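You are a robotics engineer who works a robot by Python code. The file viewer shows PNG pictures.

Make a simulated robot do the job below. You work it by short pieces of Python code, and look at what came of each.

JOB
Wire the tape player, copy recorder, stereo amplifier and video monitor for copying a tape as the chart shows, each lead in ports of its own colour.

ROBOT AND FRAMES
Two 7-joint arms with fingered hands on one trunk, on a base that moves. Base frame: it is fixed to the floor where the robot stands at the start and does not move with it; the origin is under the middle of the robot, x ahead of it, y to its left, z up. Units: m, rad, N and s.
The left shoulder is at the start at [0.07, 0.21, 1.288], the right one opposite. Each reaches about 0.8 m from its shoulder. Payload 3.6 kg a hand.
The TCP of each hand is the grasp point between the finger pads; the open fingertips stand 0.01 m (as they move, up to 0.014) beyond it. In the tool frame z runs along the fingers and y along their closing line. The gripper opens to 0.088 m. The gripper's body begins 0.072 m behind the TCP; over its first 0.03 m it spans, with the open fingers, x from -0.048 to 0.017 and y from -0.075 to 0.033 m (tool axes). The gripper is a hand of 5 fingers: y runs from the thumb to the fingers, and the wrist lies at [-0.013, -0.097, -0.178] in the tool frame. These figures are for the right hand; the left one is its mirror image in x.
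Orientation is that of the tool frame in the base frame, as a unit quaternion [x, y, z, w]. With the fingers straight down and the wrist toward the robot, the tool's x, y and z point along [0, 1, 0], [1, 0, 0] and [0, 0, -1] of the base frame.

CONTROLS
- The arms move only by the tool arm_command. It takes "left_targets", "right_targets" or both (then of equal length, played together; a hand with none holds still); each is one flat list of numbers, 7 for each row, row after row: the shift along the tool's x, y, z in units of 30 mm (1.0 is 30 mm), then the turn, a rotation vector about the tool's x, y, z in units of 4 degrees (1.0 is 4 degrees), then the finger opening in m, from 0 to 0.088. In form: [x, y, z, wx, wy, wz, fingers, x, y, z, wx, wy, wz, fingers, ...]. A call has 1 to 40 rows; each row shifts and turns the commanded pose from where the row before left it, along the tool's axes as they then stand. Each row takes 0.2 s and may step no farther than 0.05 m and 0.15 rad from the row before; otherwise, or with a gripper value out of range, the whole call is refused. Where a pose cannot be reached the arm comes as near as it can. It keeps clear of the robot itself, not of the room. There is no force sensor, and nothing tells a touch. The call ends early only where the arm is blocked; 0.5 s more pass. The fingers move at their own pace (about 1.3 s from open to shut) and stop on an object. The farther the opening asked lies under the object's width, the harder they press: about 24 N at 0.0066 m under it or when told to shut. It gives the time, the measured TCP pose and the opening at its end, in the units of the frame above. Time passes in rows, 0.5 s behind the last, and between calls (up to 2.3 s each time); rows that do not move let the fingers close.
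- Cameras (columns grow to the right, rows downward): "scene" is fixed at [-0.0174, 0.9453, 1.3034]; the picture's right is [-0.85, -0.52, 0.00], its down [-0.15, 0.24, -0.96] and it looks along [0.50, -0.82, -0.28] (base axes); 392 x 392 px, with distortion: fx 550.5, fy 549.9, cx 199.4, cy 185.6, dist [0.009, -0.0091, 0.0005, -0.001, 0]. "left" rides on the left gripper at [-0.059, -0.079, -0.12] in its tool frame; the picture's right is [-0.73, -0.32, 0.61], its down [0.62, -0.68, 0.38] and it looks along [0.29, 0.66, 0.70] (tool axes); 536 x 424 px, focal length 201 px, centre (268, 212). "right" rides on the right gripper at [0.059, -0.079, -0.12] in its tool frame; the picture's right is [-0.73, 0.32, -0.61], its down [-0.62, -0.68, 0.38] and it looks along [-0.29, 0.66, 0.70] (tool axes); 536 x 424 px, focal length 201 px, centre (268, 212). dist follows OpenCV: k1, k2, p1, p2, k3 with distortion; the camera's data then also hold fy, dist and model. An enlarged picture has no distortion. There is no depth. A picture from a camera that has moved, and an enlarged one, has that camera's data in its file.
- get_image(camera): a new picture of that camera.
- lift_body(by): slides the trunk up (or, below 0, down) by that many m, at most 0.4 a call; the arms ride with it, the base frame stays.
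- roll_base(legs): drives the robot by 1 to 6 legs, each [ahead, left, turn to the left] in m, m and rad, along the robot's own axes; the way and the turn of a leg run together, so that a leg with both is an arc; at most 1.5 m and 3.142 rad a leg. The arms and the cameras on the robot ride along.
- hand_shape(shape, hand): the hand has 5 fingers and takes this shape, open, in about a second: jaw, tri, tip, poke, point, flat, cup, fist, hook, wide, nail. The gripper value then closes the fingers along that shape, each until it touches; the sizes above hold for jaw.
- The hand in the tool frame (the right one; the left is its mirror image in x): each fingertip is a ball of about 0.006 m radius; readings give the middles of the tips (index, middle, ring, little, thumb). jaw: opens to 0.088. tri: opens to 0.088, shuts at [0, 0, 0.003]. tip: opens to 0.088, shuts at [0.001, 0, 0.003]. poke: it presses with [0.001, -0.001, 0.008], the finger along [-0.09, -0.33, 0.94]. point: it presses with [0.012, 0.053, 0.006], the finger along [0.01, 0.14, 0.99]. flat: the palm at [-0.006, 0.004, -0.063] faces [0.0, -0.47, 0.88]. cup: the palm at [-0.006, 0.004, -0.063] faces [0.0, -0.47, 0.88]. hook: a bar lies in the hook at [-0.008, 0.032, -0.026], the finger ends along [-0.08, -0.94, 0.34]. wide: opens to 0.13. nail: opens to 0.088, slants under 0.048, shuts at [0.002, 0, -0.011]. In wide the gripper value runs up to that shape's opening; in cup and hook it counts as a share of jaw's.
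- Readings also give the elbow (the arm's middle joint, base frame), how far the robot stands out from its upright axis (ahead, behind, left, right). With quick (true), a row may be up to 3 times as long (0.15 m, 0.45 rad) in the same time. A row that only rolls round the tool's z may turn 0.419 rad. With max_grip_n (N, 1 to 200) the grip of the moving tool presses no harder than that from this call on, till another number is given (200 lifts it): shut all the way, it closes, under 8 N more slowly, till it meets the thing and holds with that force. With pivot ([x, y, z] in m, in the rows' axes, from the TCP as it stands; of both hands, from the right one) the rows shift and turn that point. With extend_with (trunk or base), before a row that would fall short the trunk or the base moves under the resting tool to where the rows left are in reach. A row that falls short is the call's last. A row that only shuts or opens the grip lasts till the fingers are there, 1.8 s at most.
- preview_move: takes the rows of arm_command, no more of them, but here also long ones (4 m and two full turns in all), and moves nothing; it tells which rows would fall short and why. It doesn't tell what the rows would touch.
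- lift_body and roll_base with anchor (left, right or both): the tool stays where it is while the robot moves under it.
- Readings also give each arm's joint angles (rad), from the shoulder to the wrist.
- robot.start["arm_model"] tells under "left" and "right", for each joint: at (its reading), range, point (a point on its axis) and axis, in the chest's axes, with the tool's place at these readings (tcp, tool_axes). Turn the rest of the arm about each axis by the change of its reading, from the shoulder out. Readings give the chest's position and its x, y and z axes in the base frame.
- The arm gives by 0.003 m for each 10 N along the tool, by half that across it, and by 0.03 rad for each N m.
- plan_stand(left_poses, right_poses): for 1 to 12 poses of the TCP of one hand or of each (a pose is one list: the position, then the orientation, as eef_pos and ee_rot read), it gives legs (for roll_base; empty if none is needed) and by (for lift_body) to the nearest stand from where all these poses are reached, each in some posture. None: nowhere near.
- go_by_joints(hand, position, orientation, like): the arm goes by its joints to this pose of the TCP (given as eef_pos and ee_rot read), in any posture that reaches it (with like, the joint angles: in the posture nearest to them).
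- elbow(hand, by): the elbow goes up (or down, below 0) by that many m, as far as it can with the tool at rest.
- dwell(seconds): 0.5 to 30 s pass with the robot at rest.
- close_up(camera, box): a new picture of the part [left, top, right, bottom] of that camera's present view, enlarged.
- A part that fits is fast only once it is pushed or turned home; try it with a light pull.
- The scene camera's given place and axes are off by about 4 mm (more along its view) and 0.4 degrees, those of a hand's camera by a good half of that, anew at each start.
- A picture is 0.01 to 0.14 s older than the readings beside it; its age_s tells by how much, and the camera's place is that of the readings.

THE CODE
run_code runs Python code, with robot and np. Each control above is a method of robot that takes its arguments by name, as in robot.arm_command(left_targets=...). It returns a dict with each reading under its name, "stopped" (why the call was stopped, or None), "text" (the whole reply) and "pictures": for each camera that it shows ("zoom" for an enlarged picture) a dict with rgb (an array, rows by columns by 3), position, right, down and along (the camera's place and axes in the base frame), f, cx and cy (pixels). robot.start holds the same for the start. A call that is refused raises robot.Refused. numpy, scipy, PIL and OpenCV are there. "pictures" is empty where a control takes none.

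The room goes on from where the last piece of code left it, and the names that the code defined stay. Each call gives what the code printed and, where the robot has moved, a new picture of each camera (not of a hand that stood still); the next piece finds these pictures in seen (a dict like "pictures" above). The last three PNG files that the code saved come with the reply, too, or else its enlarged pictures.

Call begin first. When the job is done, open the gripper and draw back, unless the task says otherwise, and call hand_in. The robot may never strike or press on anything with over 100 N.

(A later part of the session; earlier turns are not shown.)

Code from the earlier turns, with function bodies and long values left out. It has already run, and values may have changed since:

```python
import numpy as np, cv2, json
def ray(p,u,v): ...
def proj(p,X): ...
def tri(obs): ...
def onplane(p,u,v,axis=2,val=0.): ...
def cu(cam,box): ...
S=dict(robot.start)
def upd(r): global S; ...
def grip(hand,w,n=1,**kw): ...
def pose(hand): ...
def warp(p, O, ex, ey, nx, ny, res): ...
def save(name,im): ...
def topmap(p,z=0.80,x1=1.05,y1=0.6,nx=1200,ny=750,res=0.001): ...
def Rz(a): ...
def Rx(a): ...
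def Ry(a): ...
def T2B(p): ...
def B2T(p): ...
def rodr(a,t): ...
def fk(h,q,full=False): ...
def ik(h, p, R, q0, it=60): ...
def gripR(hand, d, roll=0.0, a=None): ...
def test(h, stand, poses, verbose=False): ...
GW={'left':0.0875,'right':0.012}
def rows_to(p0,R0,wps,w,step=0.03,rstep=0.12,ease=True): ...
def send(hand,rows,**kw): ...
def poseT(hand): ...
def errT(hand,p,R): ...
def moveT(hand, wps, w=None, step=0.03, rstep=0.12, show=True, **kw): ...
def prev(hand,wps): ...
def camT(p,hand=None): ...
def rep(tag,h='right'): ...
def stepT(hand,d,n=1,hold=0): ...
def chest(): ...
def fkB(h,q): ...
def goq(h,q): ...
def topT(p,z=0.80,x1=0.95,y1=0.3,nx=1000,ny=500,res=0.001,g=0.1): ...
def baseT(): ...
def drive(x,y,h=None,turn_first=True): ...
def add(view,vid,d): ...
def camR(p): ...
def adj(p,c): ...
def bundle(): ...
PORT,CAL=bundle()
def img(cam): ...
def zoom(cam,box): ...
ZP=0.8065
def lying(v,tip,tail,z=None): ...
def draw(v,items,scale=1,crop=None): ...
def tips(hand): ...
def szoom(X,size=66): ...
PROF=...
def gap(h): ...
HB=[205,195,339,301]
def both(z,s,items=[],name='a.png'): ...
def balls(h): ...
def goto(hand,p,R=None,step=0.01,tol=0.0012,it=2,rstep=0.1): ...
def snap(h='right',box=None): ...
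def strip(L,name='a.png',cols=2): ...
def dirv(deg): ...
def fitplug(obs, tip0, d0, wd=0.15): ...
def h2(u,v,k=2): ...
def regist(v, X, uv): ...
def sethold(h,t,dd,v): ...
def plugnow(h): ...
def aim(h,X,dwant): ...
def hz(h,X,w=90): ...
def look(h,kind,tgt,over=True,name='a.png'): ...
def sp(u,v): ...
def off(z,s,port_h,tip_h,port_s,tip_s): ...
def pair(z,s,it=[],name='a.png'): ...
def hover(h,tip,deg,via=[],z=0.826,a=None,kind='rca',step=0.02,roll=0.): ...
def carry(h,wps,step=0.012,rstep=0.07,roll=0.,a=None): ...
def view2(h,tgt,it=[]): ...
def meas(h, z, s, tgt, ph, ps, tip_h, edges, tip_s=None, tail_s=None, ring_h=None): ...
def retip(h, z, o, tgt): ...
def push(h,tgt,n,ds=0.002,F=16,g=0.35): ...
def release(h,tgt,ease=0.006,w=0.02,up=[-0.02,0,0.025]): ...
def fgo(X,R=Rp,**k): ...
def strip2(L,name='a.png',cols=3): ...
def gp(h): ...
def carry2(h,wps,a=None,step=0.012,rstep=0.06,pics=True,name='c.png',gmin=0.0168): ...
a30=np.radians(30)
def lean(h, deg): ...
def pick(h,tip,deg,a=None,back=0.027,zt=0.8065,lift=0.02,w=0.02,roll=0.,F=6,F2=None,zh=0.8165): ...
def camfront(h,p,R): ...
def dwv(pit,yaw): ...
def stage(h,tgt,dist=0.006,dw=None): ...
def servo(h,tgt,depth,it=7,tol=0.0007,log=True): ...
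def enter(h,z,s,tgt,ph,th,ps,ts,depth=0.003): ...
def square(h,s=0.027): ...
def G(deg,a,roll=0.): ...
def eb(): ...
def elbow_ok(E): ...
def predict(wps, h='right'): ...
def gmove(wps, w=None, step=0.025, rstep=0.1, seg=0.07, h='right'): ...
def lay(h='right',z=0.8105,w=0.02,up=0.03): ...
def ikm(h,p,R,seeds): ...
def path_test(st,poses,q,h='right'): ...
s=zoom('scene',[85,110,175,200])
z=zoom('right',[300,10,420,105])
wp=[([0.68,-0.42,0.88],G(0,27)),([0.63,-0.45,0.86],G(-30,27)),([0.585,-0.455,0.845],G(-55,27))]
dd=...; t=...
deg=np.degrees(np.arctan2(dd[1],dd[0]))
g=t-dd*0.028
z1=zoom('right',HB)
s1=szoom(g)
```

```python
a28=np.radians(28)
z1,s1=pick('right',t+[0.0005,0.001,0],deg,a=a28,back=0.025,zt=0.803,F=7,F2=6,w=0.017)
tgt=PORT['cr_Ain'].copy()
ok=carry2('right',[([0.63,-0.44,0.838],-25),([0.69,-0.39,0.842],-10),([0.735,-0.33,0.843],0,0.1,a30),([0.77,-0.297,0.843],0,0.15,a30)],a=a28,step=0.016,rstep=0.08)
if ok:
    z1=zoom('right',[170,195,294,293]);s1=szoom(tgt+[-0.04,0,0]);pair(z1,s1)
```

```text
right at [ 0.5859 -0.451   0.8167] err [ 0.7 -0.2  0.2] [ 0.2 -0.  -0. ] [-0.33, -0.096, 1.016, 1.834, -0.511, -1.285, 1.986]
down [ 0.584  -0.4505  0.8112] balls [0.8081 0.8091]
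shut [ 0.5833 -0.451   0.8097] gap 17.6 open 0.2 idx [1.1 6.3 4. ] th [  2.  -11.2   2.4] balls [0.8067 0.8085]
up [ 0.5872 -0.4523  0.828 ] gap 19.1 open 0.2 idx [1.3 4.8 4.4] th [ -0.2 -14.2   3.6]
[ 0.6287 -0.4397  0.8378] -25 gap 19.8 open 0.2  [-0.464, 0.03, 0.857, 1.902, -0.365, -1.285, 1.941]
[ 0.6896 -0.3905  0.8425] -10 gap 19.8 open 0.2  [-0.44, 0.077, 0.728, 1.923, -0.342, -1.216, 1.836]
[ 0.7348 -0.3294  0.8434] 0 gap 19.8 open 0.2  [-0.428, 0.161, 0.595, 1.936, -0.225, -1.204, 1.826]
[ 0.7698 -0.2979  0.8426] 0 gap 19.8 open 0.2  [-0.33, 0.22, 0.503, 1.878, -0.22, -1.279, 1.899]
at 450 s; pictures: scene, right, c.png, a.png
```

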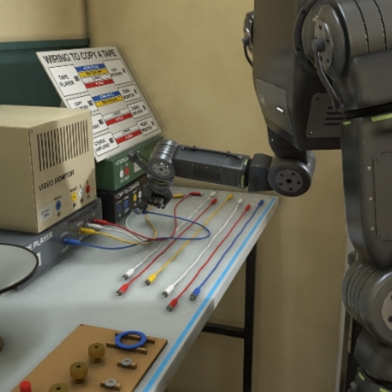

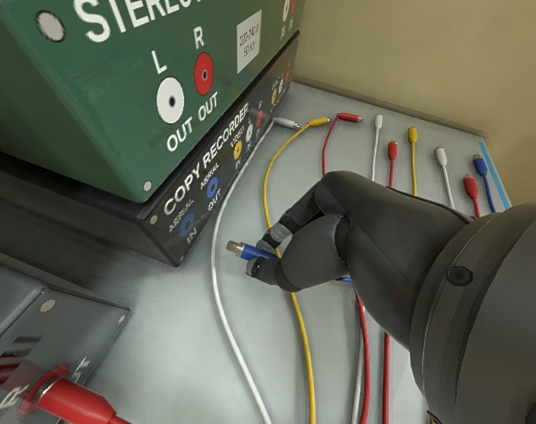

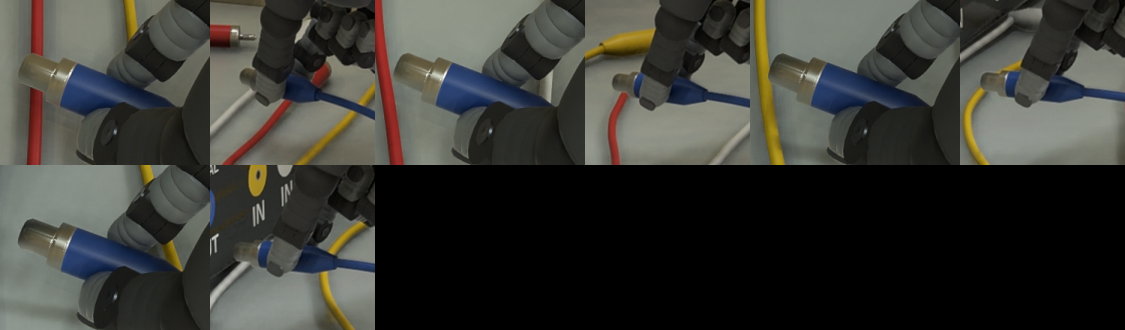

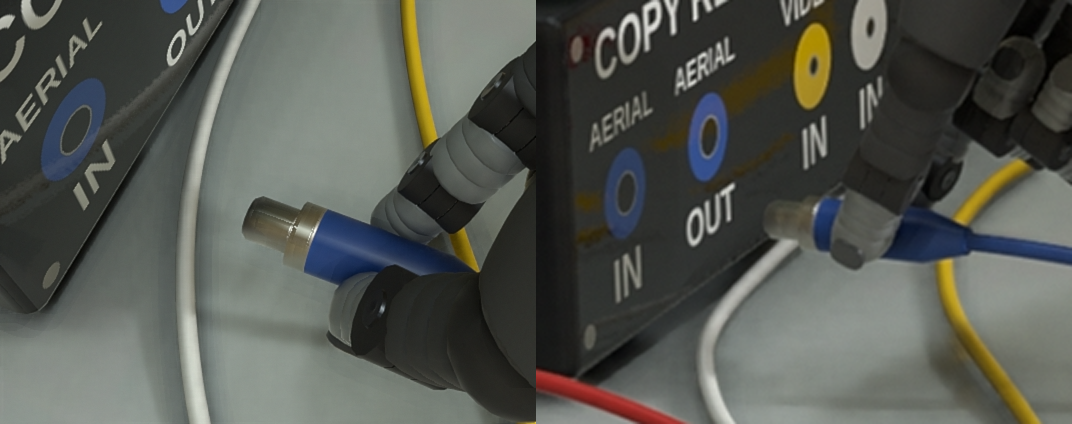

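```python
X,e=tri([(z1,76,129),(s1,*sp(627,193))]);print('port',X,e,tgt);tgt=(X+tgt)/2
zz,ss,t,dd=meas('right',z1,s1,tgt,(76,129),(627,193),(251,217),[(327,210),(430,246),(304,272),(338,285)],(769,218),(968,240),(315,241))
pair(zz,ss,[('aer',t,dd)],'b.png')
NRM=dirv(0.6)
z1,s1=stage('right',tgt,0.005)
```

```text
port [ 0.8337 -0.299   0.8404] [0.0001, 0.0001] [ 0.8334 -0.2964  0.8414]
tip [ 0.7972 -0.2948  0.8398] yaw 1.3 pitch -0.3 maxres 1.4
offset [36.3 -2.9  1.1] axis-mid [ 0.  -0.9 -0.5]
camera front at touch 0.8137
right at [ 0.8017 -0.301   0.8436] err [ 0.8 -0.6  0.1] [0.1 0.3 0.2] [-0.237, 0.272, 0.489, 1.78, -0.215, -1.292, 1.895]
pred off [ 4.1  0.6 -0.3] gap 19.8 open 0.2 idx [0.9 6.8 4. ] th [  1.3 -13.    3.4]
at 453 s; pictures: scene, right, b.png, a.png
```

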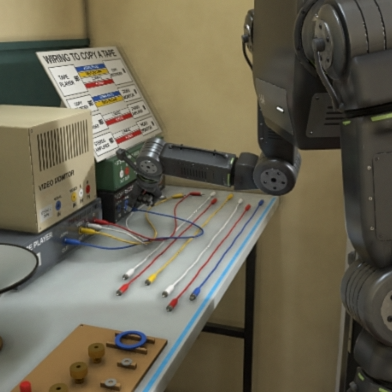

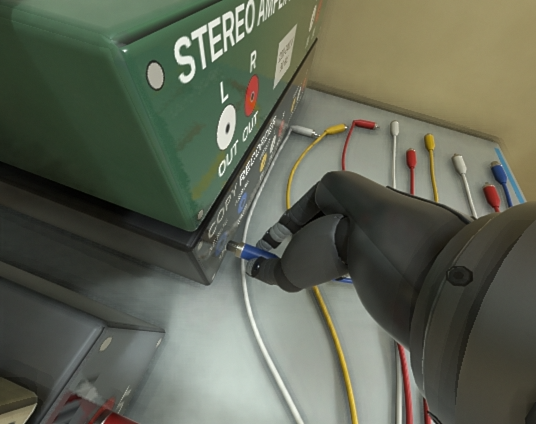

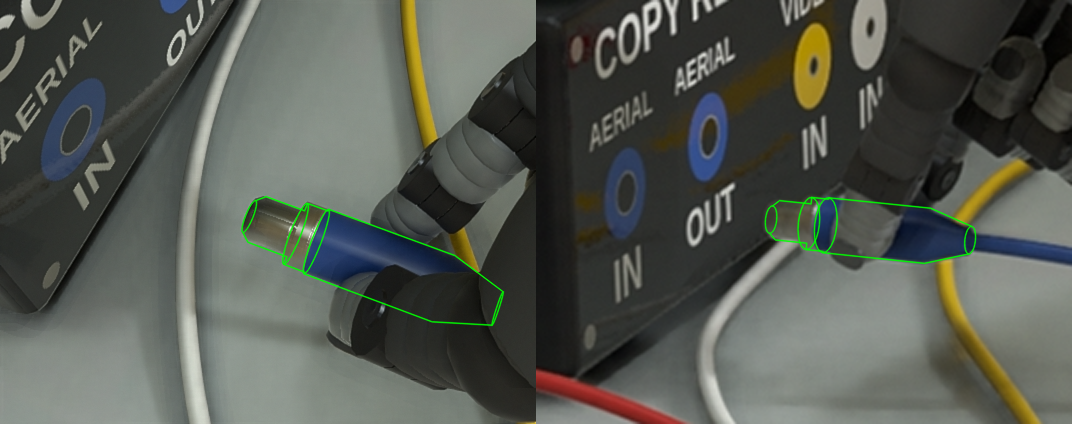

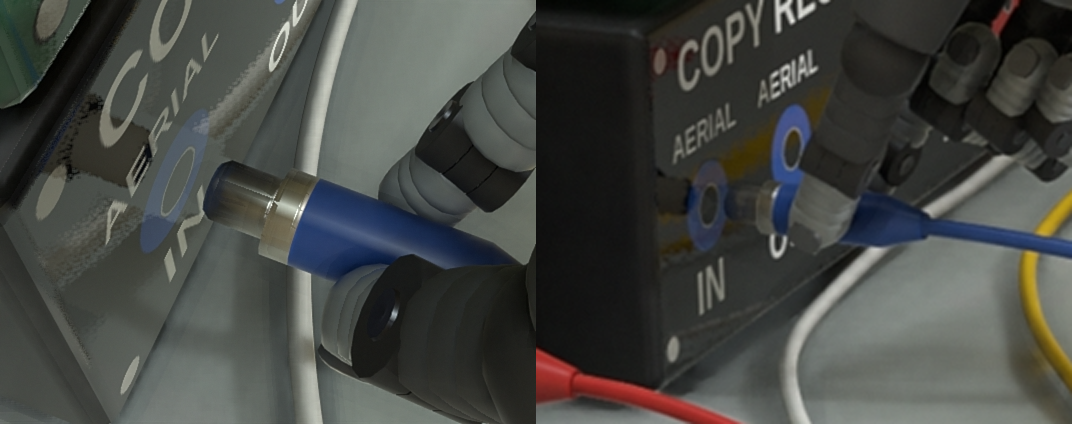

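```python
def enter2(h,z,s,tgt,ph,th,ps,ts,depth=0.003):
    o=off(z,s,ph,th,ps,ts);retip(h,z,o,tgt)
    servo(h,tgt,-0.002)
    e=tgt-plugnow(h)[0]
    stepT(h,NRM*(e[0]+depth)+[0,0.3*e[1],0.3*e[2]],n=3,hold=2)
    return view2(h,tgt)
z1,s1=enter2('right',z1,s1,tgt,(178,182),(213,189),(710,205),(729,203),0.004)
```

```text
port [ 0.8338 -0.298   0.8407] [0.0006, 0.0006] tip [ 0.8291 -0.2984  0.8415] [0.0004, 0.0004] offset mm [ 4.7  0.5 -0.8]
 off [ 3.5  0.9 -1. ] off [ 3.   1.1 -0.5] off [4.  0.1 0.3] off [ 3.9 -0.1  0.3] off [ 3.6 -0.   0.8] off [ 1.5 -0.  -0.5]
pred off [-2.6 -0.5  0.4] gap 19.4 open 0.2 idx [1.3 6.4 3.6] th [  1.3 -13.    3.4]
at 458 s; pictures: scene, right, a.png
```

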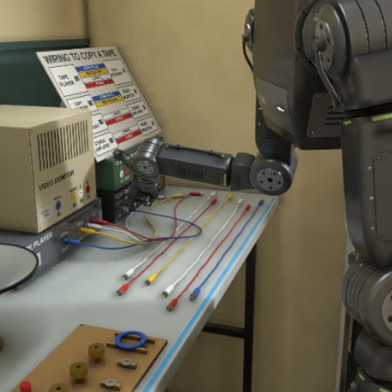

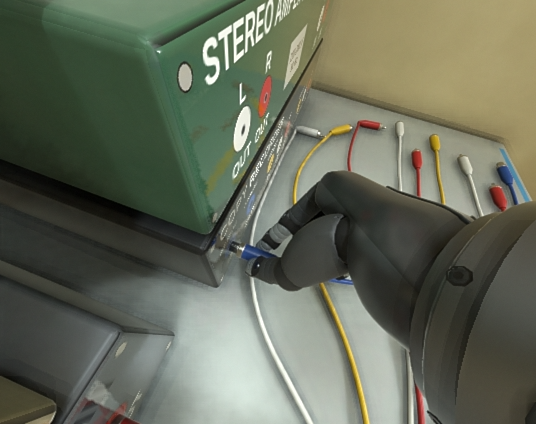

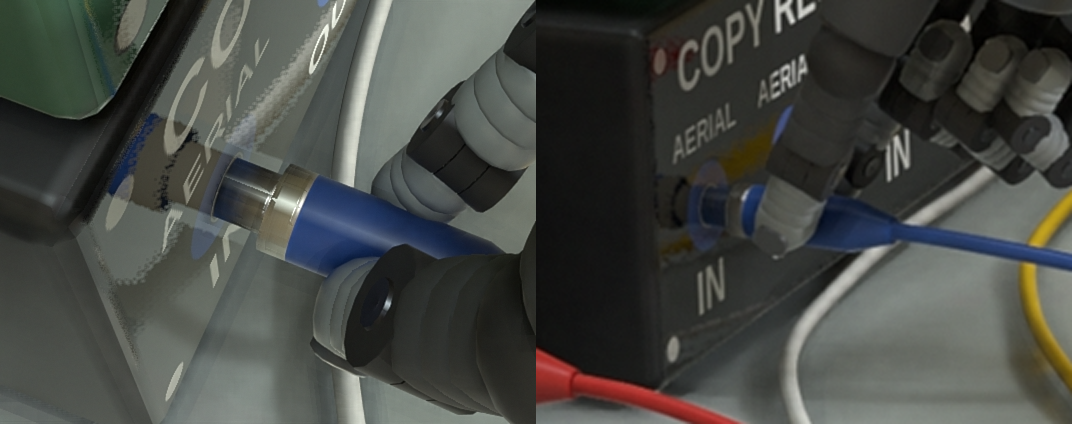

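```python
square('right')
push('right',tgt,1,F=None)
push('right',tgt,2,F=14)
push('right',tgt,4,F=17);print('cam',camfront('right',*poseT('right')))
z1,s1=view2('right',tgt)
```

```text
off [-2.3  0.3  0.8] gap 19.2 
 off [-4.2  0.1  0.3] gap 18.0 
 off [-5.4 -0.7  0.3] gap 18.0 
 off [-5.  -0.6 -0.3] gap 18.6 
 off [-5.2 -0.  -1.7] gap 19.3 
 off [-10.4   2.2  -0.4] gap 17.8 
 off [-10.7   1.8  -0.4] gap 18.1 
cam 0.8257054091261081
pred off [-10.7   1.8  -0.4] gap 18.1 open 0.0 idx [1.  8.5 4.7] th [-6.  -7.9  1.7]
at 464 s; pictures: scene, right, a.png
```

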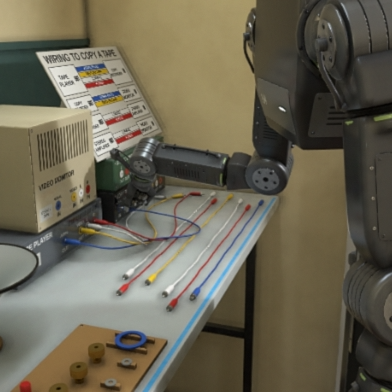

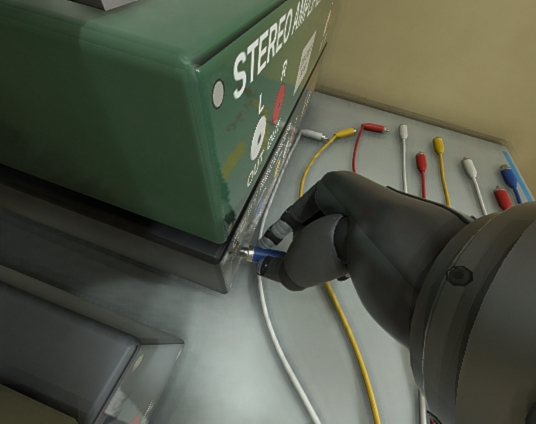

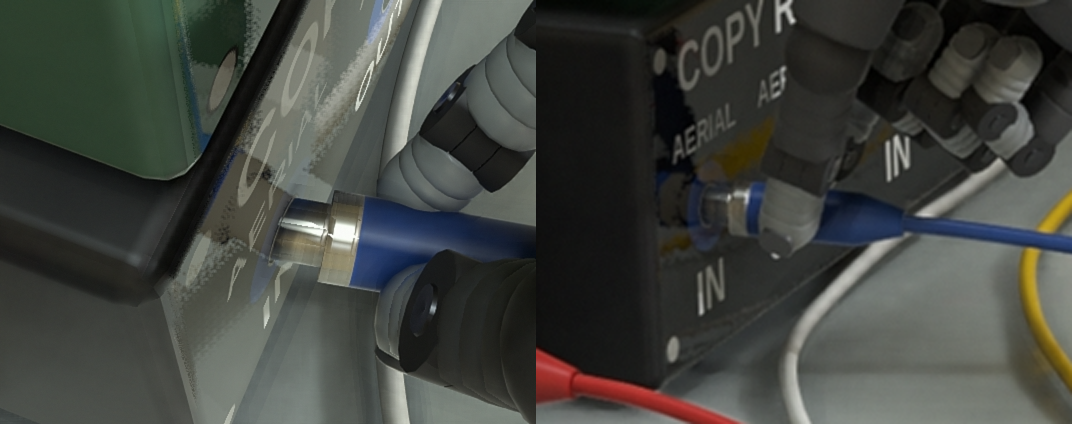

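```python
stepT('right',-NRM*0.008,n=2,hold=0);grip('right',0.0,max_grip_n=7);stepT('right',-NRM*0.016,n=3,hold=2)
z1,s1=view2('right',tgt)
```

```text
pred off [6.2 1.6 0.5] gap 19.3 open 0.9 idx [1.  8.6 5.3] th [  0.3 -10.6   3. ]
at 467 s; pictures: scene, right, a.png
```

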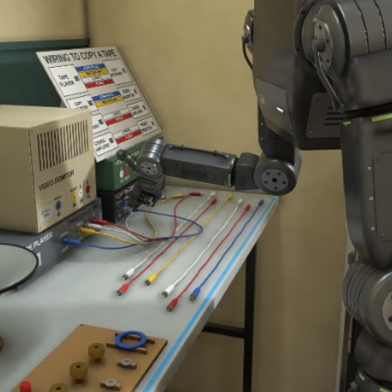

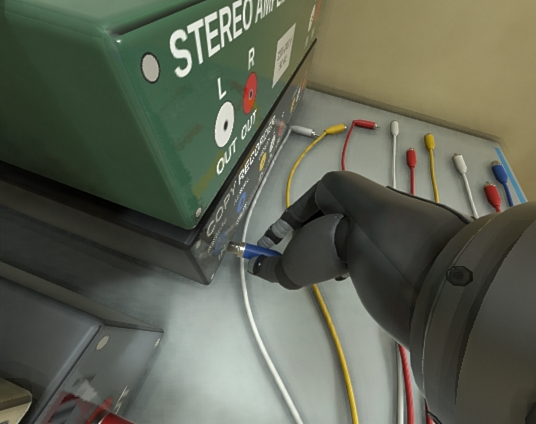

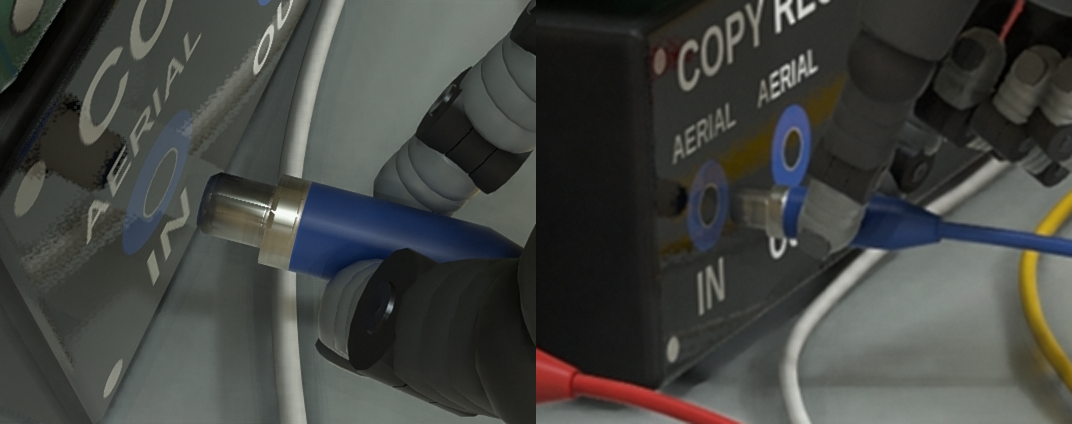

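```python
zz,ss,t,dd=meas('right',z1,s1,tgt,(160,183),(710,205),(207,203),[(311,184),(450,218),(295,270),(335,279)],None,(938,228),(302,227))
def ring(X,r):
    th=np.linspace(0,2*np.pi,40)[:,None];return ('line',X+r*(np.cos(th)*np.array([-NRM[1],NRM[0],0])+np.sin(th)*np.array([0,0,1.])),(255,0,255))
it=[('aer',t,dd),ring(tgt,0.0052),ring(tgt,0.012)]
save('b.png',np.hstack([draw(zz,it,2,(100,90,400,302)),draw(ss,it,4,(130,140,290,246))]))
save('c.png',np.hstack([draw(zz,[],2,(100,90,400,302)),draw(ss,[],4,(130,140,290,246))]))
```

```text
tip [ 0.8277 -0.2996  0.8355] yaw 5.2 pitch -4.8 maxres 1.4
offset [5.8 1.9 5.4] axis-mid [-0.  -1.2 -1.8]
at 467 s; pictures: b.png, c.png
```

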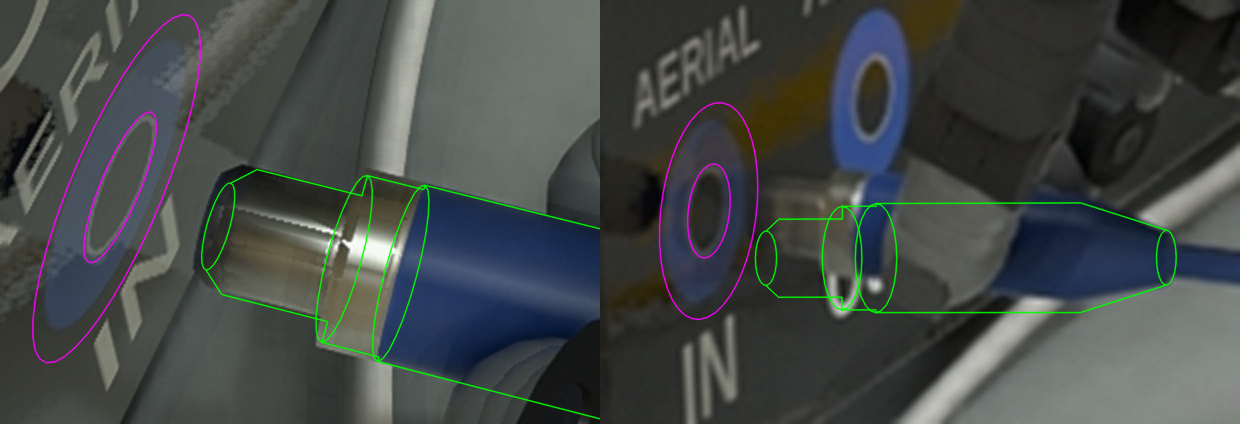

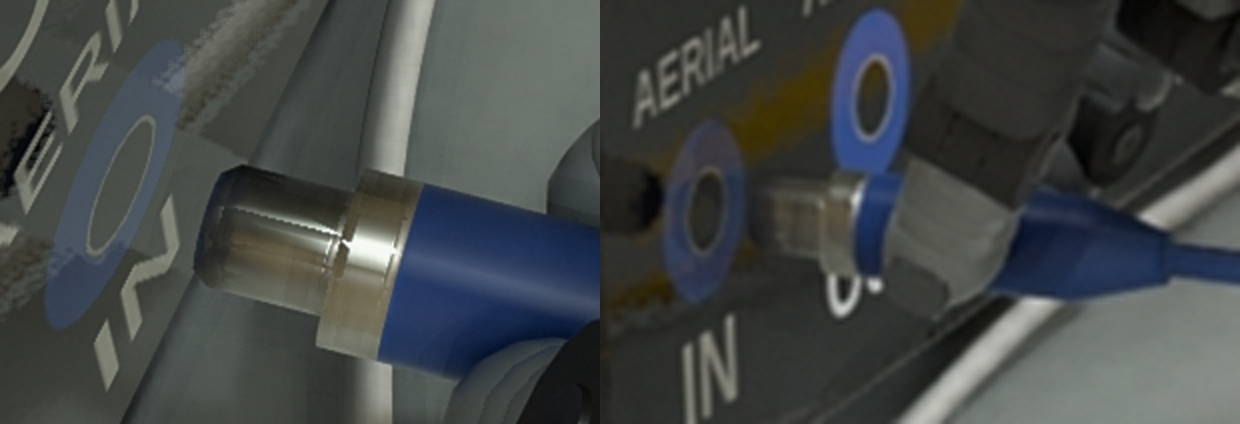

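```python
PROF['aer']=[(0.0,0.0034),(0.0012,0.0046),(0.009,0.0046),(0.009,0.0059),(0.013,0.0059),(0.013,0.006),(0.037,0.006),(0.047,0.003)]
zz,ss,t,dd=meas('right',z1,s1,tgt,(160.5,183),(708.5,204.5),(206,202),[(311,184),(450,218),(295,270),(335,279)],(733,205),(938,229),(302,227))
def big(zz,ss,it,name='b.png'): save(name,np.hstack([draw(zz,it,2,(100,90,400,302)),draw(ss,it,4,(130,140,290,246))]))
big(zz,ss,[('aer',t,dd),ring(tgt,0.0049),ring(tgt,0.010)])
p1,R1=aim('right',tgt-NRM*0.004,NRM);goto('right',p1,R1,step=0.006,it=0)
servo('right',tgt,-0.002)
z1,s1=view2('right',tgt)
```

```text
tip [ 0.827  -0.2974  0.8414] yaw 7.8 pitch 2.7 maxres 1.8
offset [ 6.5 -0.3 -0.5] axis-mid [-0.  -0.1  1. ]
right at [ 0.8022 -0.2981  0.8439] err [-0.4  1.   0.7] [0.2 0.4 0.2] [-0.136, 0.229, 0.497, 1.744, -0.316, -1.41, 1.916]
 off [ 2.5 -1.1  0.8] off [ 2.8 -0.8  0.4] off [ 2.8 -0.7  0.4] off [ 2.8 -0.7  0.4] off [ 2.8 -0.7  0.4] off [ 1.3  1.4 -1.1] off [ 1.8  1.1 -0.7]
pred off [ 1.8  1.1 -0.7] gap 19.1 open 0.0 idx [0.9 6.7 4.1] th [ -1.  -12.3   3.6]
at 472 s; pictures: scene, right, b.png, a.png
```

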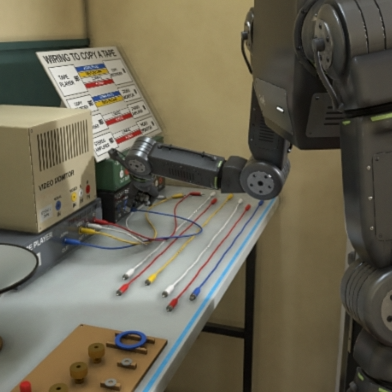

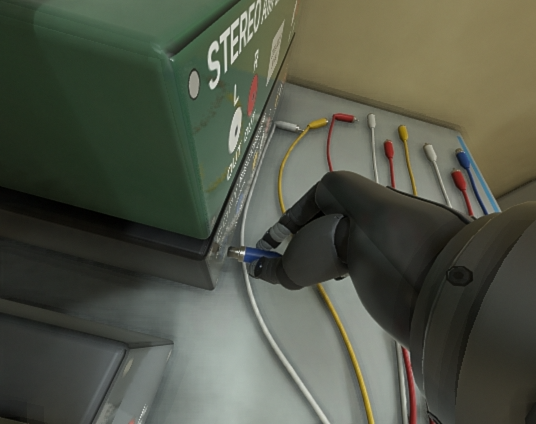

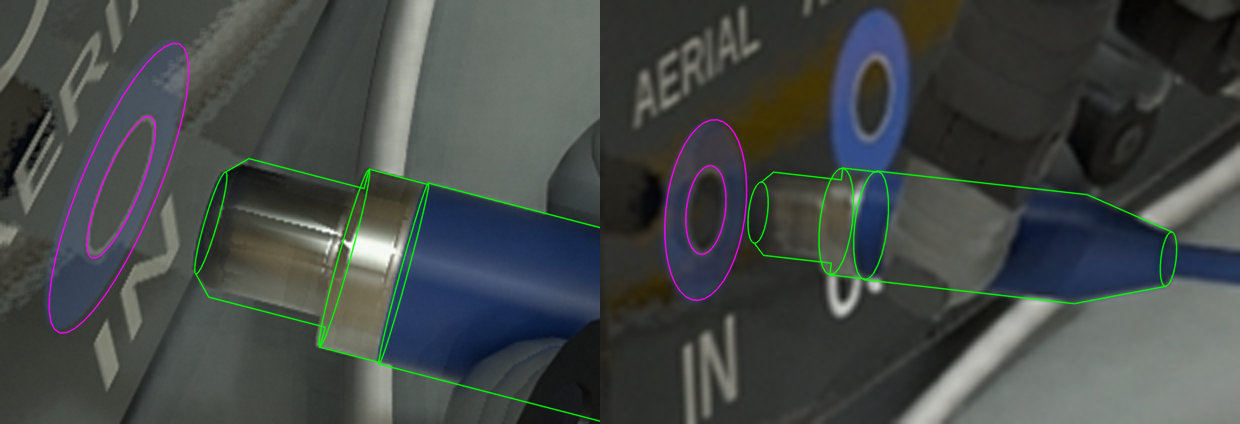

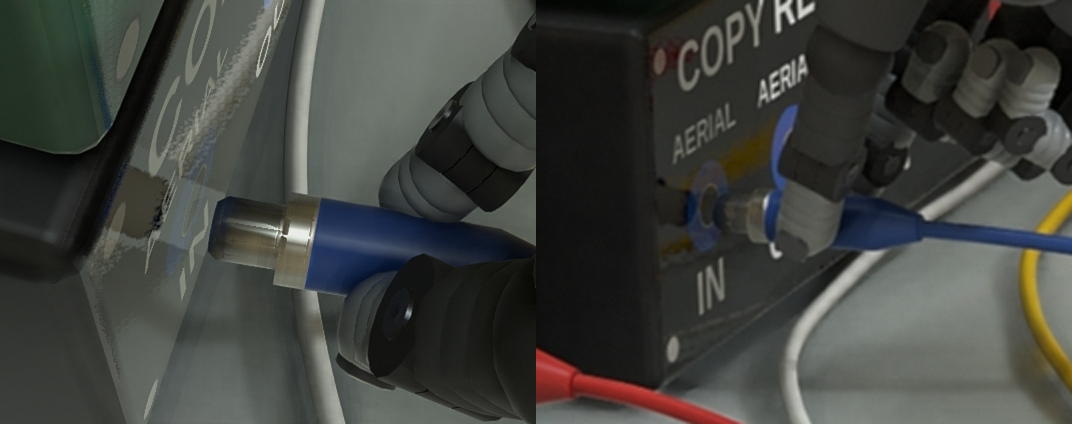

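```python
stepT('right',-NRM*0.012,n=3,hold=0);grip('right',0.0,max_grip_n=9)
r=upd(robot.lift_body(by=0.05,anchor='right'));eb();print(S['chest position'])
z1,s1=view2('right',tgt)
```

```text
elbow [ 0.4218 -0.2035  1.0388] [-0.155, 0.197, 0.485, 1.609, -0.353, -1.26, 1.984]
[0.2389, 0.0855, 1.339]
pred off [14.4  1.8 -0.7] gap 18.9 open 0.0 idx [0.7 6.  4.4] th [ -1.1 -12.7   2.3]
at 475 s; pictures: scene, right, left, a.png
```

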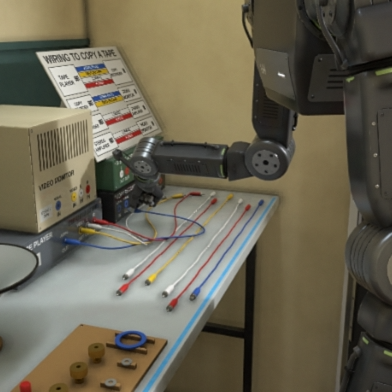

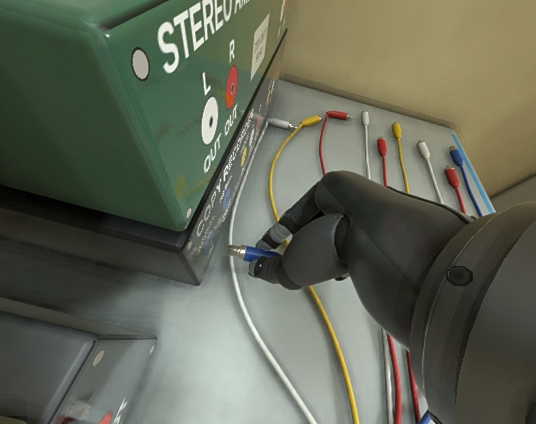

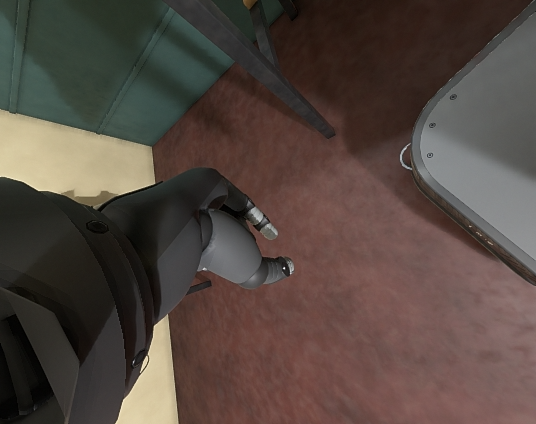

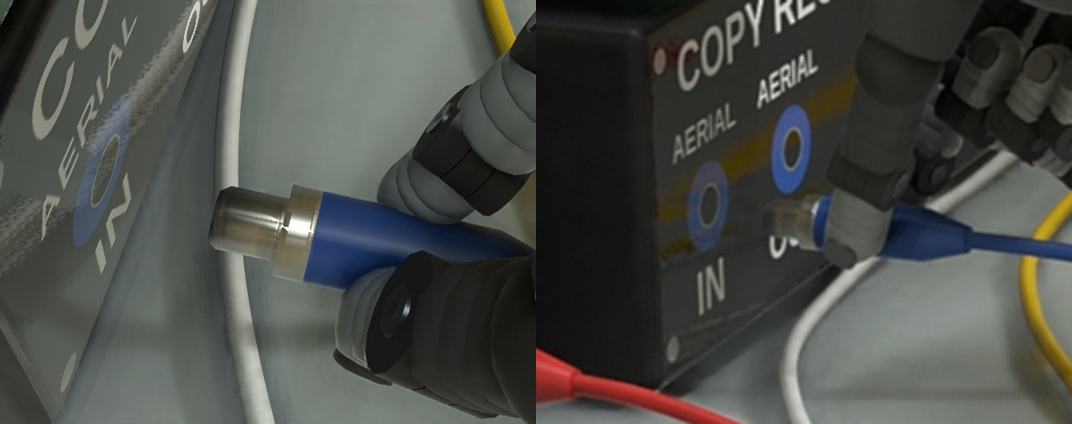

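```python
moveT('right',[([0.772,-0.302,0.825],G(-5,30))],step=0.008,rstep=0.06)
lay(z=0.811,w=0.022,up=0.018)
upd(robot.dwell(seconds=0.5))
z1=zoom('right',HB);s1=szoom([0.78,-0.30,0.81]);pair(z1,s1)
```

```text
right at [ 0.7718 -0.3003  0.8242] err mm [-0.2  1.7 -0.8] deg [ 0.   0.1 -0.1] q [-0.23, 0.178, 0.396, 1.578, -0.539, -1.162, 2.124]
at 481 s; pictures: scene, right, a.png
```

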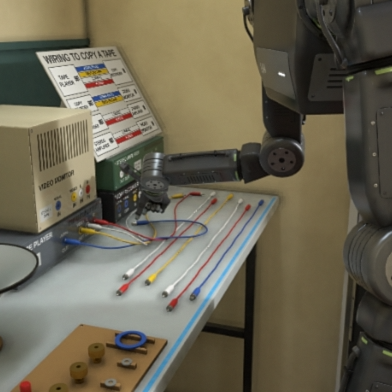

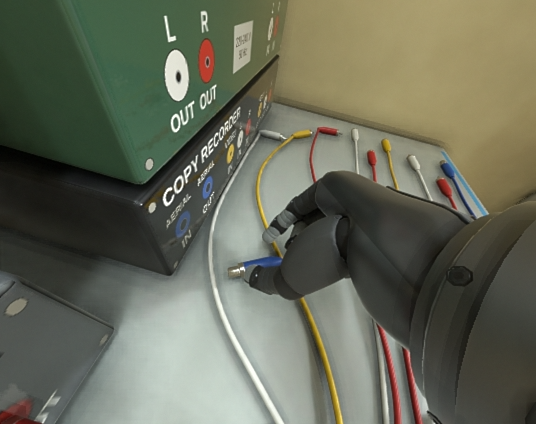

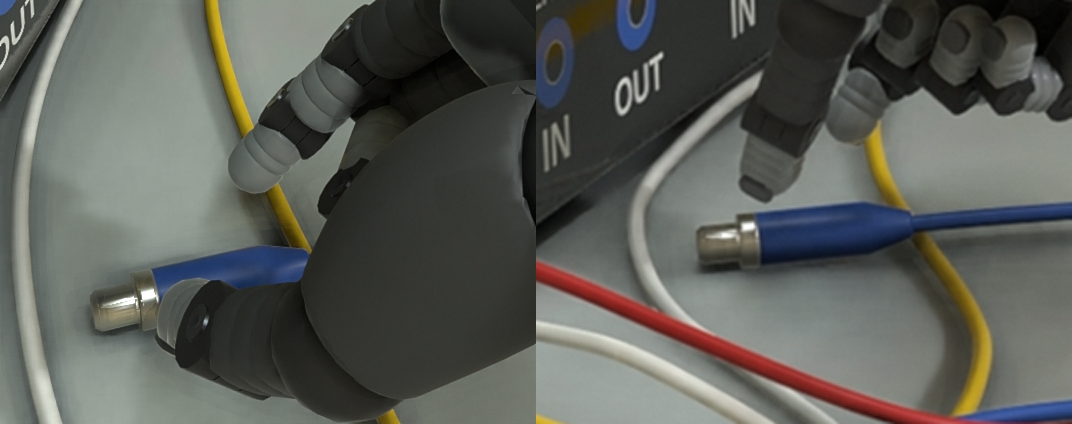

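```python
t,dd=fitplug([(z1,'c',0,(92,311)),(z1,'e',0.006,(153,269)),(z1,'e',0.006,(248,247)),(s1,'c',0,sp(700,246)),(s1,'c',0.047,sp(912,223))],np.array([0.79,-0.285,ZP]),dirv(30),wd=0.4)
deg=np.degrees(np.arctan2(dd[1],dd[0]))
moveT('right',[(t-dd*0.028+[0,0,0.02],G(deg,30))],show=False)
z1,s1=pick('right',t,deg,a=a30,back=0.027,zt=0.804,F=7,w=0.019)
ok=carry2('right',[([0.785,-0.30,0.843],0,0.15,np.radians(32))],step=0.008,rstep=0.06)
if ok: z1,s1=view2('right',tgt)
```

```text
tip [ 0.7949 -0.2879  0.8059] yaw 30.4 pitch -2.5 maxres 0.8
right at [ 0.7716 -0.3013  0.8159] err [-0.   0.3 -0.6] [ 0.2  0.  -0.1] [-0.51, 0.473, 0.264, 1.581, -0.208, -0.677, 1.925]
down [ 0.7699 -0.2995  0.8098] balls [0.8079 0.8084]
shut [ 0.7696 -0.2987  0.8091] gap 18.8 open 15.6 idx [1.4 9.5 2.4] th [ 2.8 -9.2  2.2] balls [0.8077 0.8086]
up [ 0.7702 -0.3013  0.829 ] gap 21.4 open 13.7 idx [ 1.1 11.   2.5] th [  1.3 -10.4   1.9]
[ 0.7861 -0.2991  0.8434] 0 gap 21.4 open 13.7 [-0.311, 0.309, 0.377, 1.656, -0.251, -1.122, 2.1]
pred off [20.4  1.2 -1.4] gap 21.4 open 13.7 idx [ 1.1 11.   2.5] th [  1.3 -10.4   1.9]
at 492 s; pictures: scene, right, c.png, a.png
```

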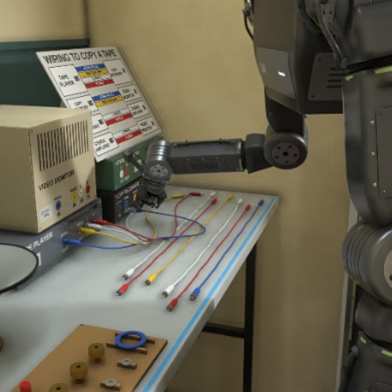

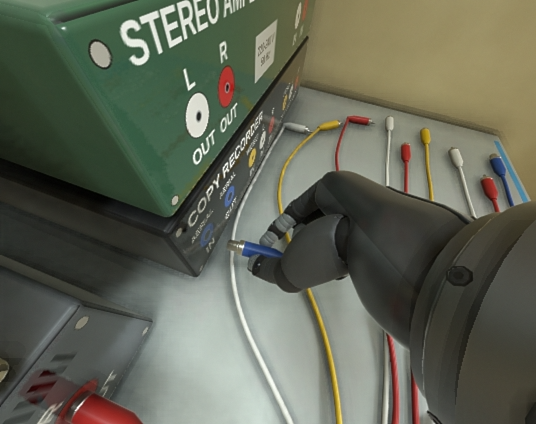

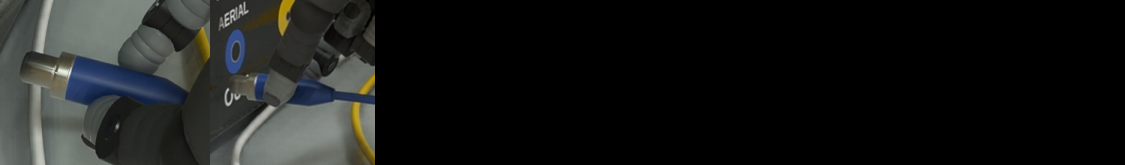

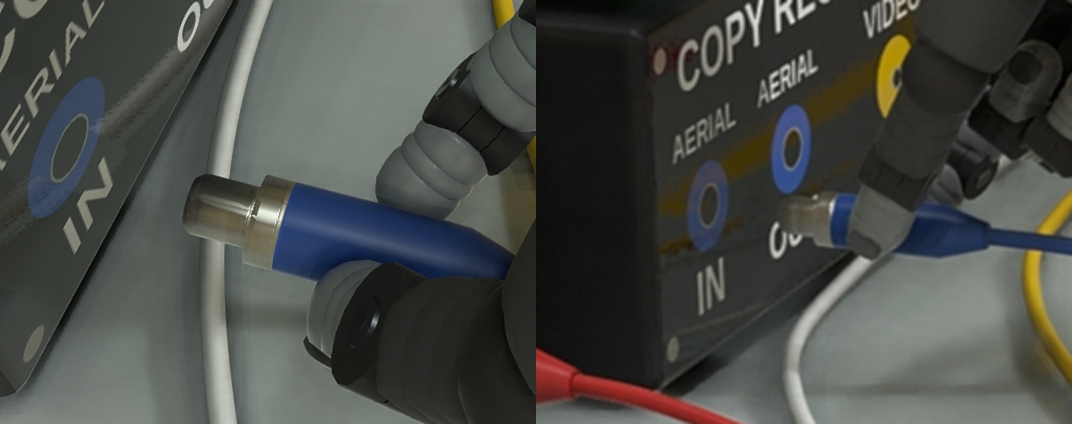

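```python
zz,ss,t,dd=meas('right',z1,s1,tgt,(69,148),(708.5,204.5),(190,204),[(294,183),(440,219),(272,270),(315,279)],(786,214),(990,239),(283,226))
big(zz,ss,[('aer',t,dd),ring(tgt,0.0049)])
p1,R1=aim('right',tgt-NRM*0.004,NRM);goto('right',p1,R1,step=0.006,it=0)
servo('right',tgt,-0.002,it=4)
z1,s1=view2('right',tgt)
```

```text
tip [ 0.815  -0.2965  0.841 ] yaw 8.3 pitch 3.3 maxres 1.5
offset [18.5 -1.2 -0.1] axis-mid [ 0.3 -1.1 -2.6]
right at [ 0.8028 -0.2958  0.8445] err [ 2.1  0.6 -0.4] [ 0.1 -0.1  0.2] [-0.187, 0.311, 0.363, 1.585, -0.286, -1.272, 2.14]
 off [4.5 1.7 0.1] off [4.3 0.1 0.1] off [2.  0.9 0.3] off [1.9 1.  0.2]
pred off [1.9 1.  0.2] gap 21.4 open 13.7 idx [ 1.1 11.   2.5] th [  1.3 -10.4   1.9]
at 496 s; pictures: scene, right, b.png, a.png
```

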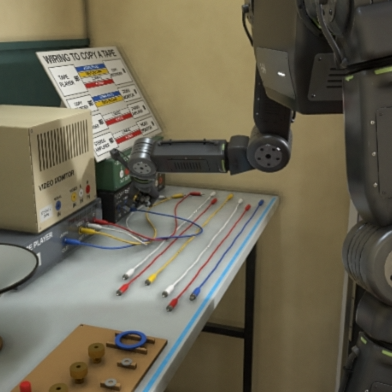

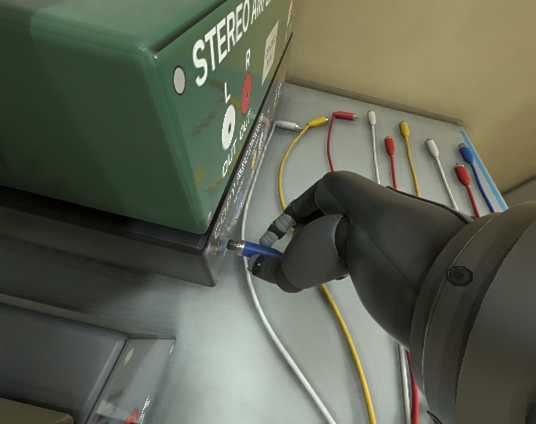

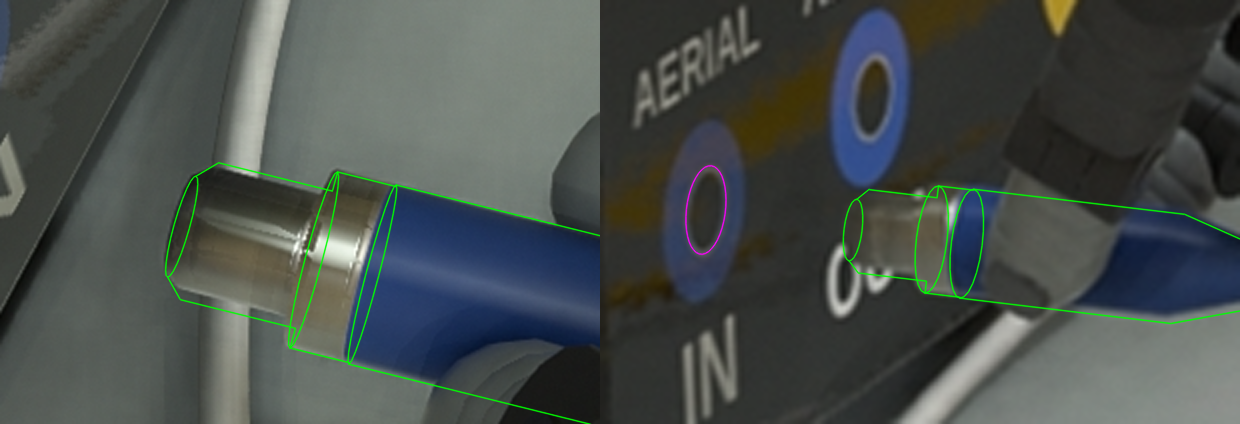

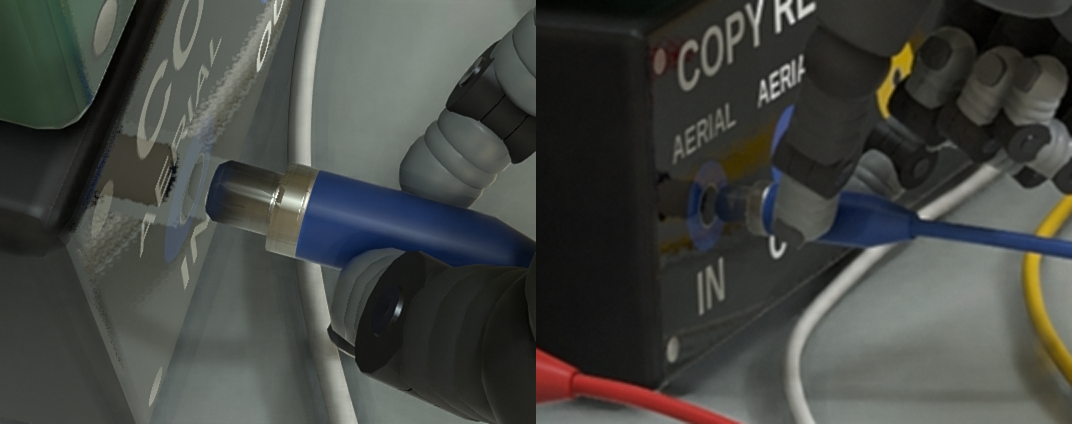

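```python
def wiggle(h,r=0.0012,adv=0.002,n=8):
    p,R=poseT(h);rows=[];prevp=np.zeros(3)
    for k in range(1,n+2):
        th=2*np.pi*k/n*1.0;rr=r if k<=n else 0
        q=np.array([adv*k/(n+1),rr*np.cos(th),rr*np.sin(th)]);rows.append(list(R.T@(q-prevp)/0.03)+[0,0,0,GW[h]]);prevp=q
    send(h,rows+[[0]*6+[GW[h]]]);print('wiggled',np.round((tgt-plugnow(h)[0])*1000,1))
o=off(z1,s1,(195,187),(213,189),(708.5,204.5),(721,206));retip('right',z1,o,tgt)
stepT('right',NRM*(o[0]+0.002)+[0,0.6*o[1],0.6*o[2]],n=2,hold=1);print(np.round((tgt-plugnow('right')[0])*1000,1))
wiggle('right')
z1,s1=view2('right',tgt)
```

```text
port [ 0.8343 -0.2995  0.8402] [0.0001, 0.0001] tip [ 0.8318 -0.3001  0.84  ] [0.0003, 0.0003] offset mm [2.5 0.6 0.3]
[-0.4  0.4 -0.8]
wiggled [-2.  -0.7  0.6]
pred off [-2.  -0.7  0.6] gap 20.9 open 12.9 idx [ 1.1 11.   2.5] th [ 1.4 -9.9  2. ]
at 498 s; pictures: scene, right, a.png
```

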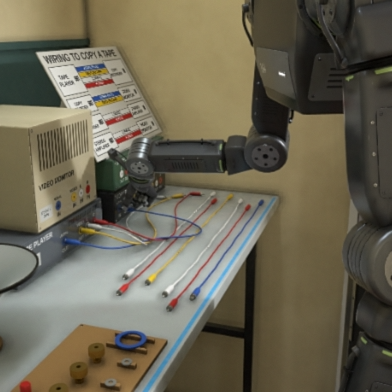

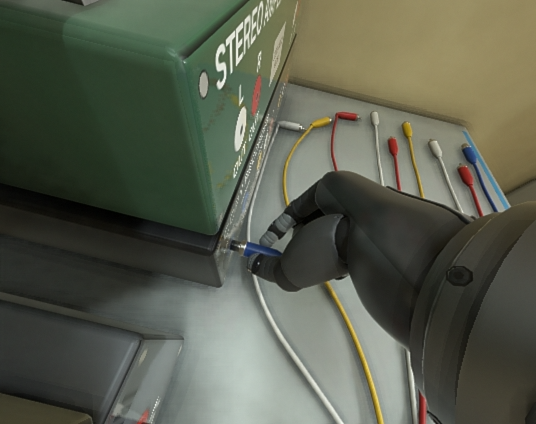

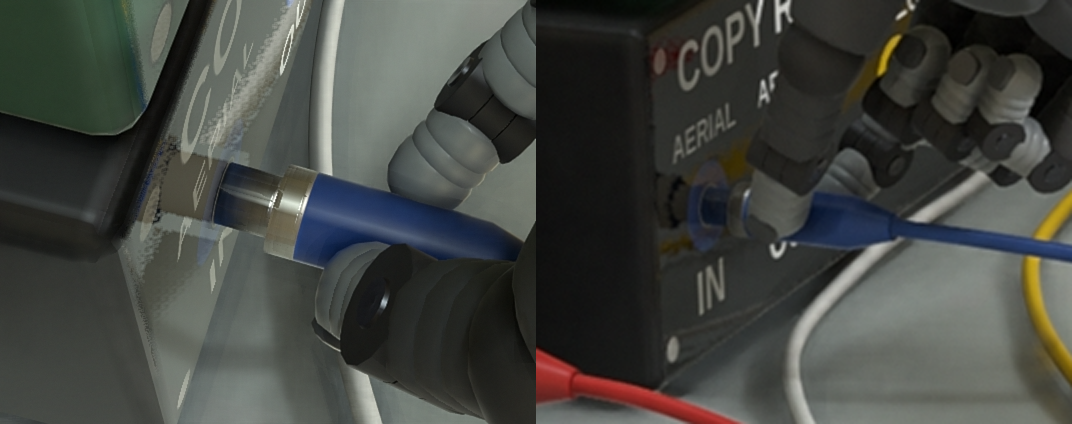

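```python
class Track:
    def __init__(s_,s,tail_px,tgt,hw=(16,12)):
        s_.tgt=tgt;u,v=np.round(sp(*tail_px)).astype(int);s_.u,s_.v=u,v
        s_.box=(u-hw[0]-2,v-hw[1],u+hw[0]-8,v+hw[1]);b=s_.box
        s_.T=s['rgb'][b[1]:b[3],b[0]:b[2]].astype(np.float32)
        s_.J=np.stack([proj(s,tgt-NRM*0.04+NRM*0.001)-proj(s,tgt-NRM*0.04),proj(s,tgt-NRM*0.04+[0,0,0.001])-proj(s,tgt-NRM*0.04)],1)
    def get(s_):
        s=szoom(s_.tgt+[-0.02,0,0]);b=s_.box;m=(26,10,10,12)
        W=s['rgb'][b[1]-m[1]:b[3]+m[3],b[0]-m[0]:b[2]+m[2]].astype(np.float32)
        k=3;r=cv2.matchTemplate(cv2.resize(W,None,fx=k,fy=k,interpolation=cv2.INTER_CUBIC),cv2.resize(s_.T,None,fx=k,fy=k,interpolation=cv2.INTER_CUBIC),cv2.TM_CCOEFF_NORMED)
        _,sc,_,loc=cv2.minMaxLoc(r);d=np.array(loc)/k-m[:2]
        return np.linalg.solve(s_.J,d),sc
def push2(h,tgt,tr,d0,n,F,ds=0.0018,g=0.3,lagmax=0.0095,lag0=0.002,jig=0.0005):
    grip(h,0.0,n=1,max_grip_n=F);x0=plugnow(h)[0][0];cmd=lag0
    for i in range(n):
        e=tgt-plugnow(h)[0];lat=e-NRM*(e@NRM)
        j=jig*np.array([0,np.cos(i*2.1)-np.cos((i-1)*2.1)*(i>0),np.sin(i*2.1)-np.sin((i-1)*2.1)*(i>0)])
        stepT(h,NRM*ds+g*np.clip(lat,-0.003,0.003)+j,n=1,hold=1);cmd+=ds
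        lag=cmd-(plugnow(h)[0][0]-x0);d,sc=tr.get();f=np.array(S[h+'_fingertips'])
        print(' depth %.1f dz %.1f sc %.2f lag %.1f'%(d0+d[0],d[1],sc,lag*1000),np.round((tgt-plugnow(h)[0])*1000,1),'x idx,th',f[0,0]*1000,f[4,0]*1000)
        if lag>lagmax or min(f[0,0],f[4,0])<-0.003 or (d0+d[0]>8.6 and lag>0.007): break
    return lag
square('right');tr=Track(s1,(893,228),tgt)
lag=push2('right',tgt,tr,1.4,6,13)
z1,s1=view2('right',tgt)
```

```text
depth 4.7 dz -3.1 sc 0.94 lag 0.8 [-5.2 -1.3  2.1] x idx,th 1.5 1.6
 depth 1.4 dz 0.2 sc 0.97 lag 3.0 [-4.8  0.1 -0.7] x idx,th 1.4 2.9
 depth 2.7 dz -1.2 sc 0.98 lag 3.1 [-6.4 -0.  -0.6] x idx,th 1.4 1.4
 depth 2.2 dz -0.5 sc 0.96 lag 4.2 [-7.1 -0.1 -0.9] x idx,th 1.4 1.5
 depth 1.2 dz 0.3 sc 0.92 lag 4.9 [-8.2 -0.1 -1. ] x idx,th 1.1 0.0
 depth 2.2 dz -0.5 sc 0.95 lag 6.2 [-8.7  0.8 -0.4] x idx,th 1.1 0.0
pred off [-8.7  0.8 -0.4] gap 16.2 open 9.9 idx [1.1 9.  2.2] th [ 0.  -7.1  1.5]
at 504 s; pictures: scene, right, a.png
```

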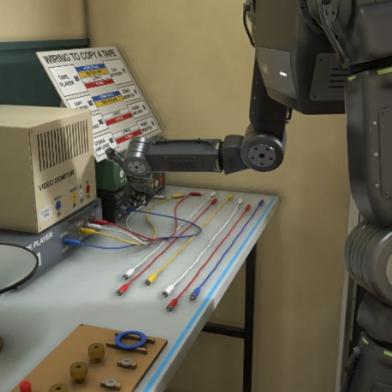

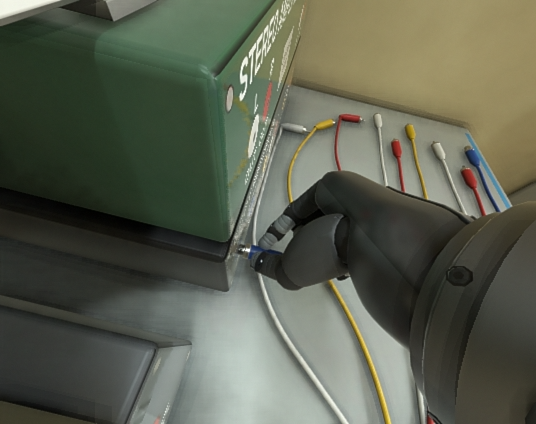

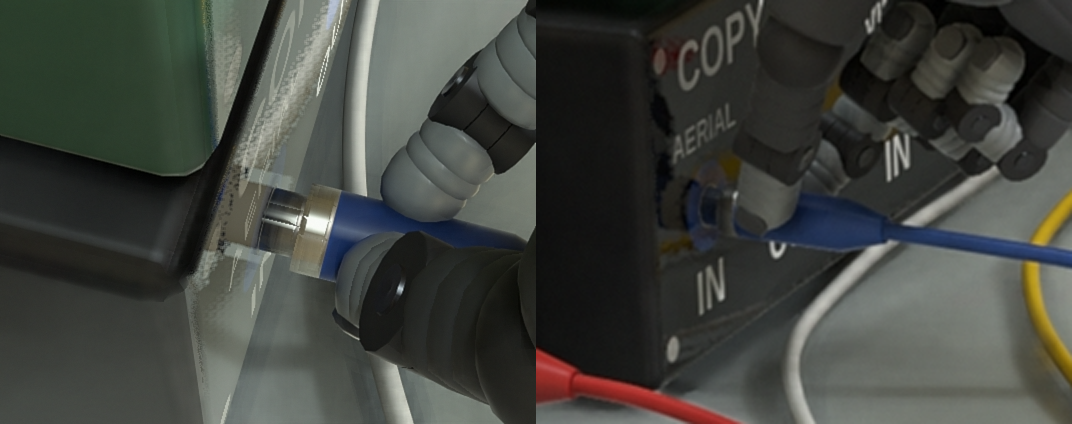

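```python
stepT('right',-NRM*0.005,n=2,hold=1);GW['right']=0.021;grip('right',0.021)
print(poseT('right')[0],tips('right'))
Rg=G(0.6,33,0.15)
def at_port(tgt,s,dz,R):
    # TCP so that the fingertip line crosses the port axis s from the panel, dz above it
    return tgt-NRM*s+[0,0,dz]-R@np.array([0.001,0,0.003])
goto('right',at_port(tgt,0.027,-0.0012,Rg),Rg,step=0.004)
upd(robot.dwell(seconds=0.5))
z1=hz('right',tgt+[-0.015,0,0]);s1=szoom(tgt+[-0.02,0,0]);pair(z1,s1,balls('right'))
```

```text
[ 0.8153 -0.2973  0.8441] (array([ 0.8167, -0.3135,  0.8388]), array([ 0.818 , -0.2799,  0.844 ]))
right at [ 0.8046 -0.2981  0.8417] err [0.5 0.2 0. ] [ 0.3 -0.  -0.1] [-0.262, 0.321, 0.372, 1.6, -0.253, -1.094, 2.101]
at 508 s; pictures: scene, right, a.png
```

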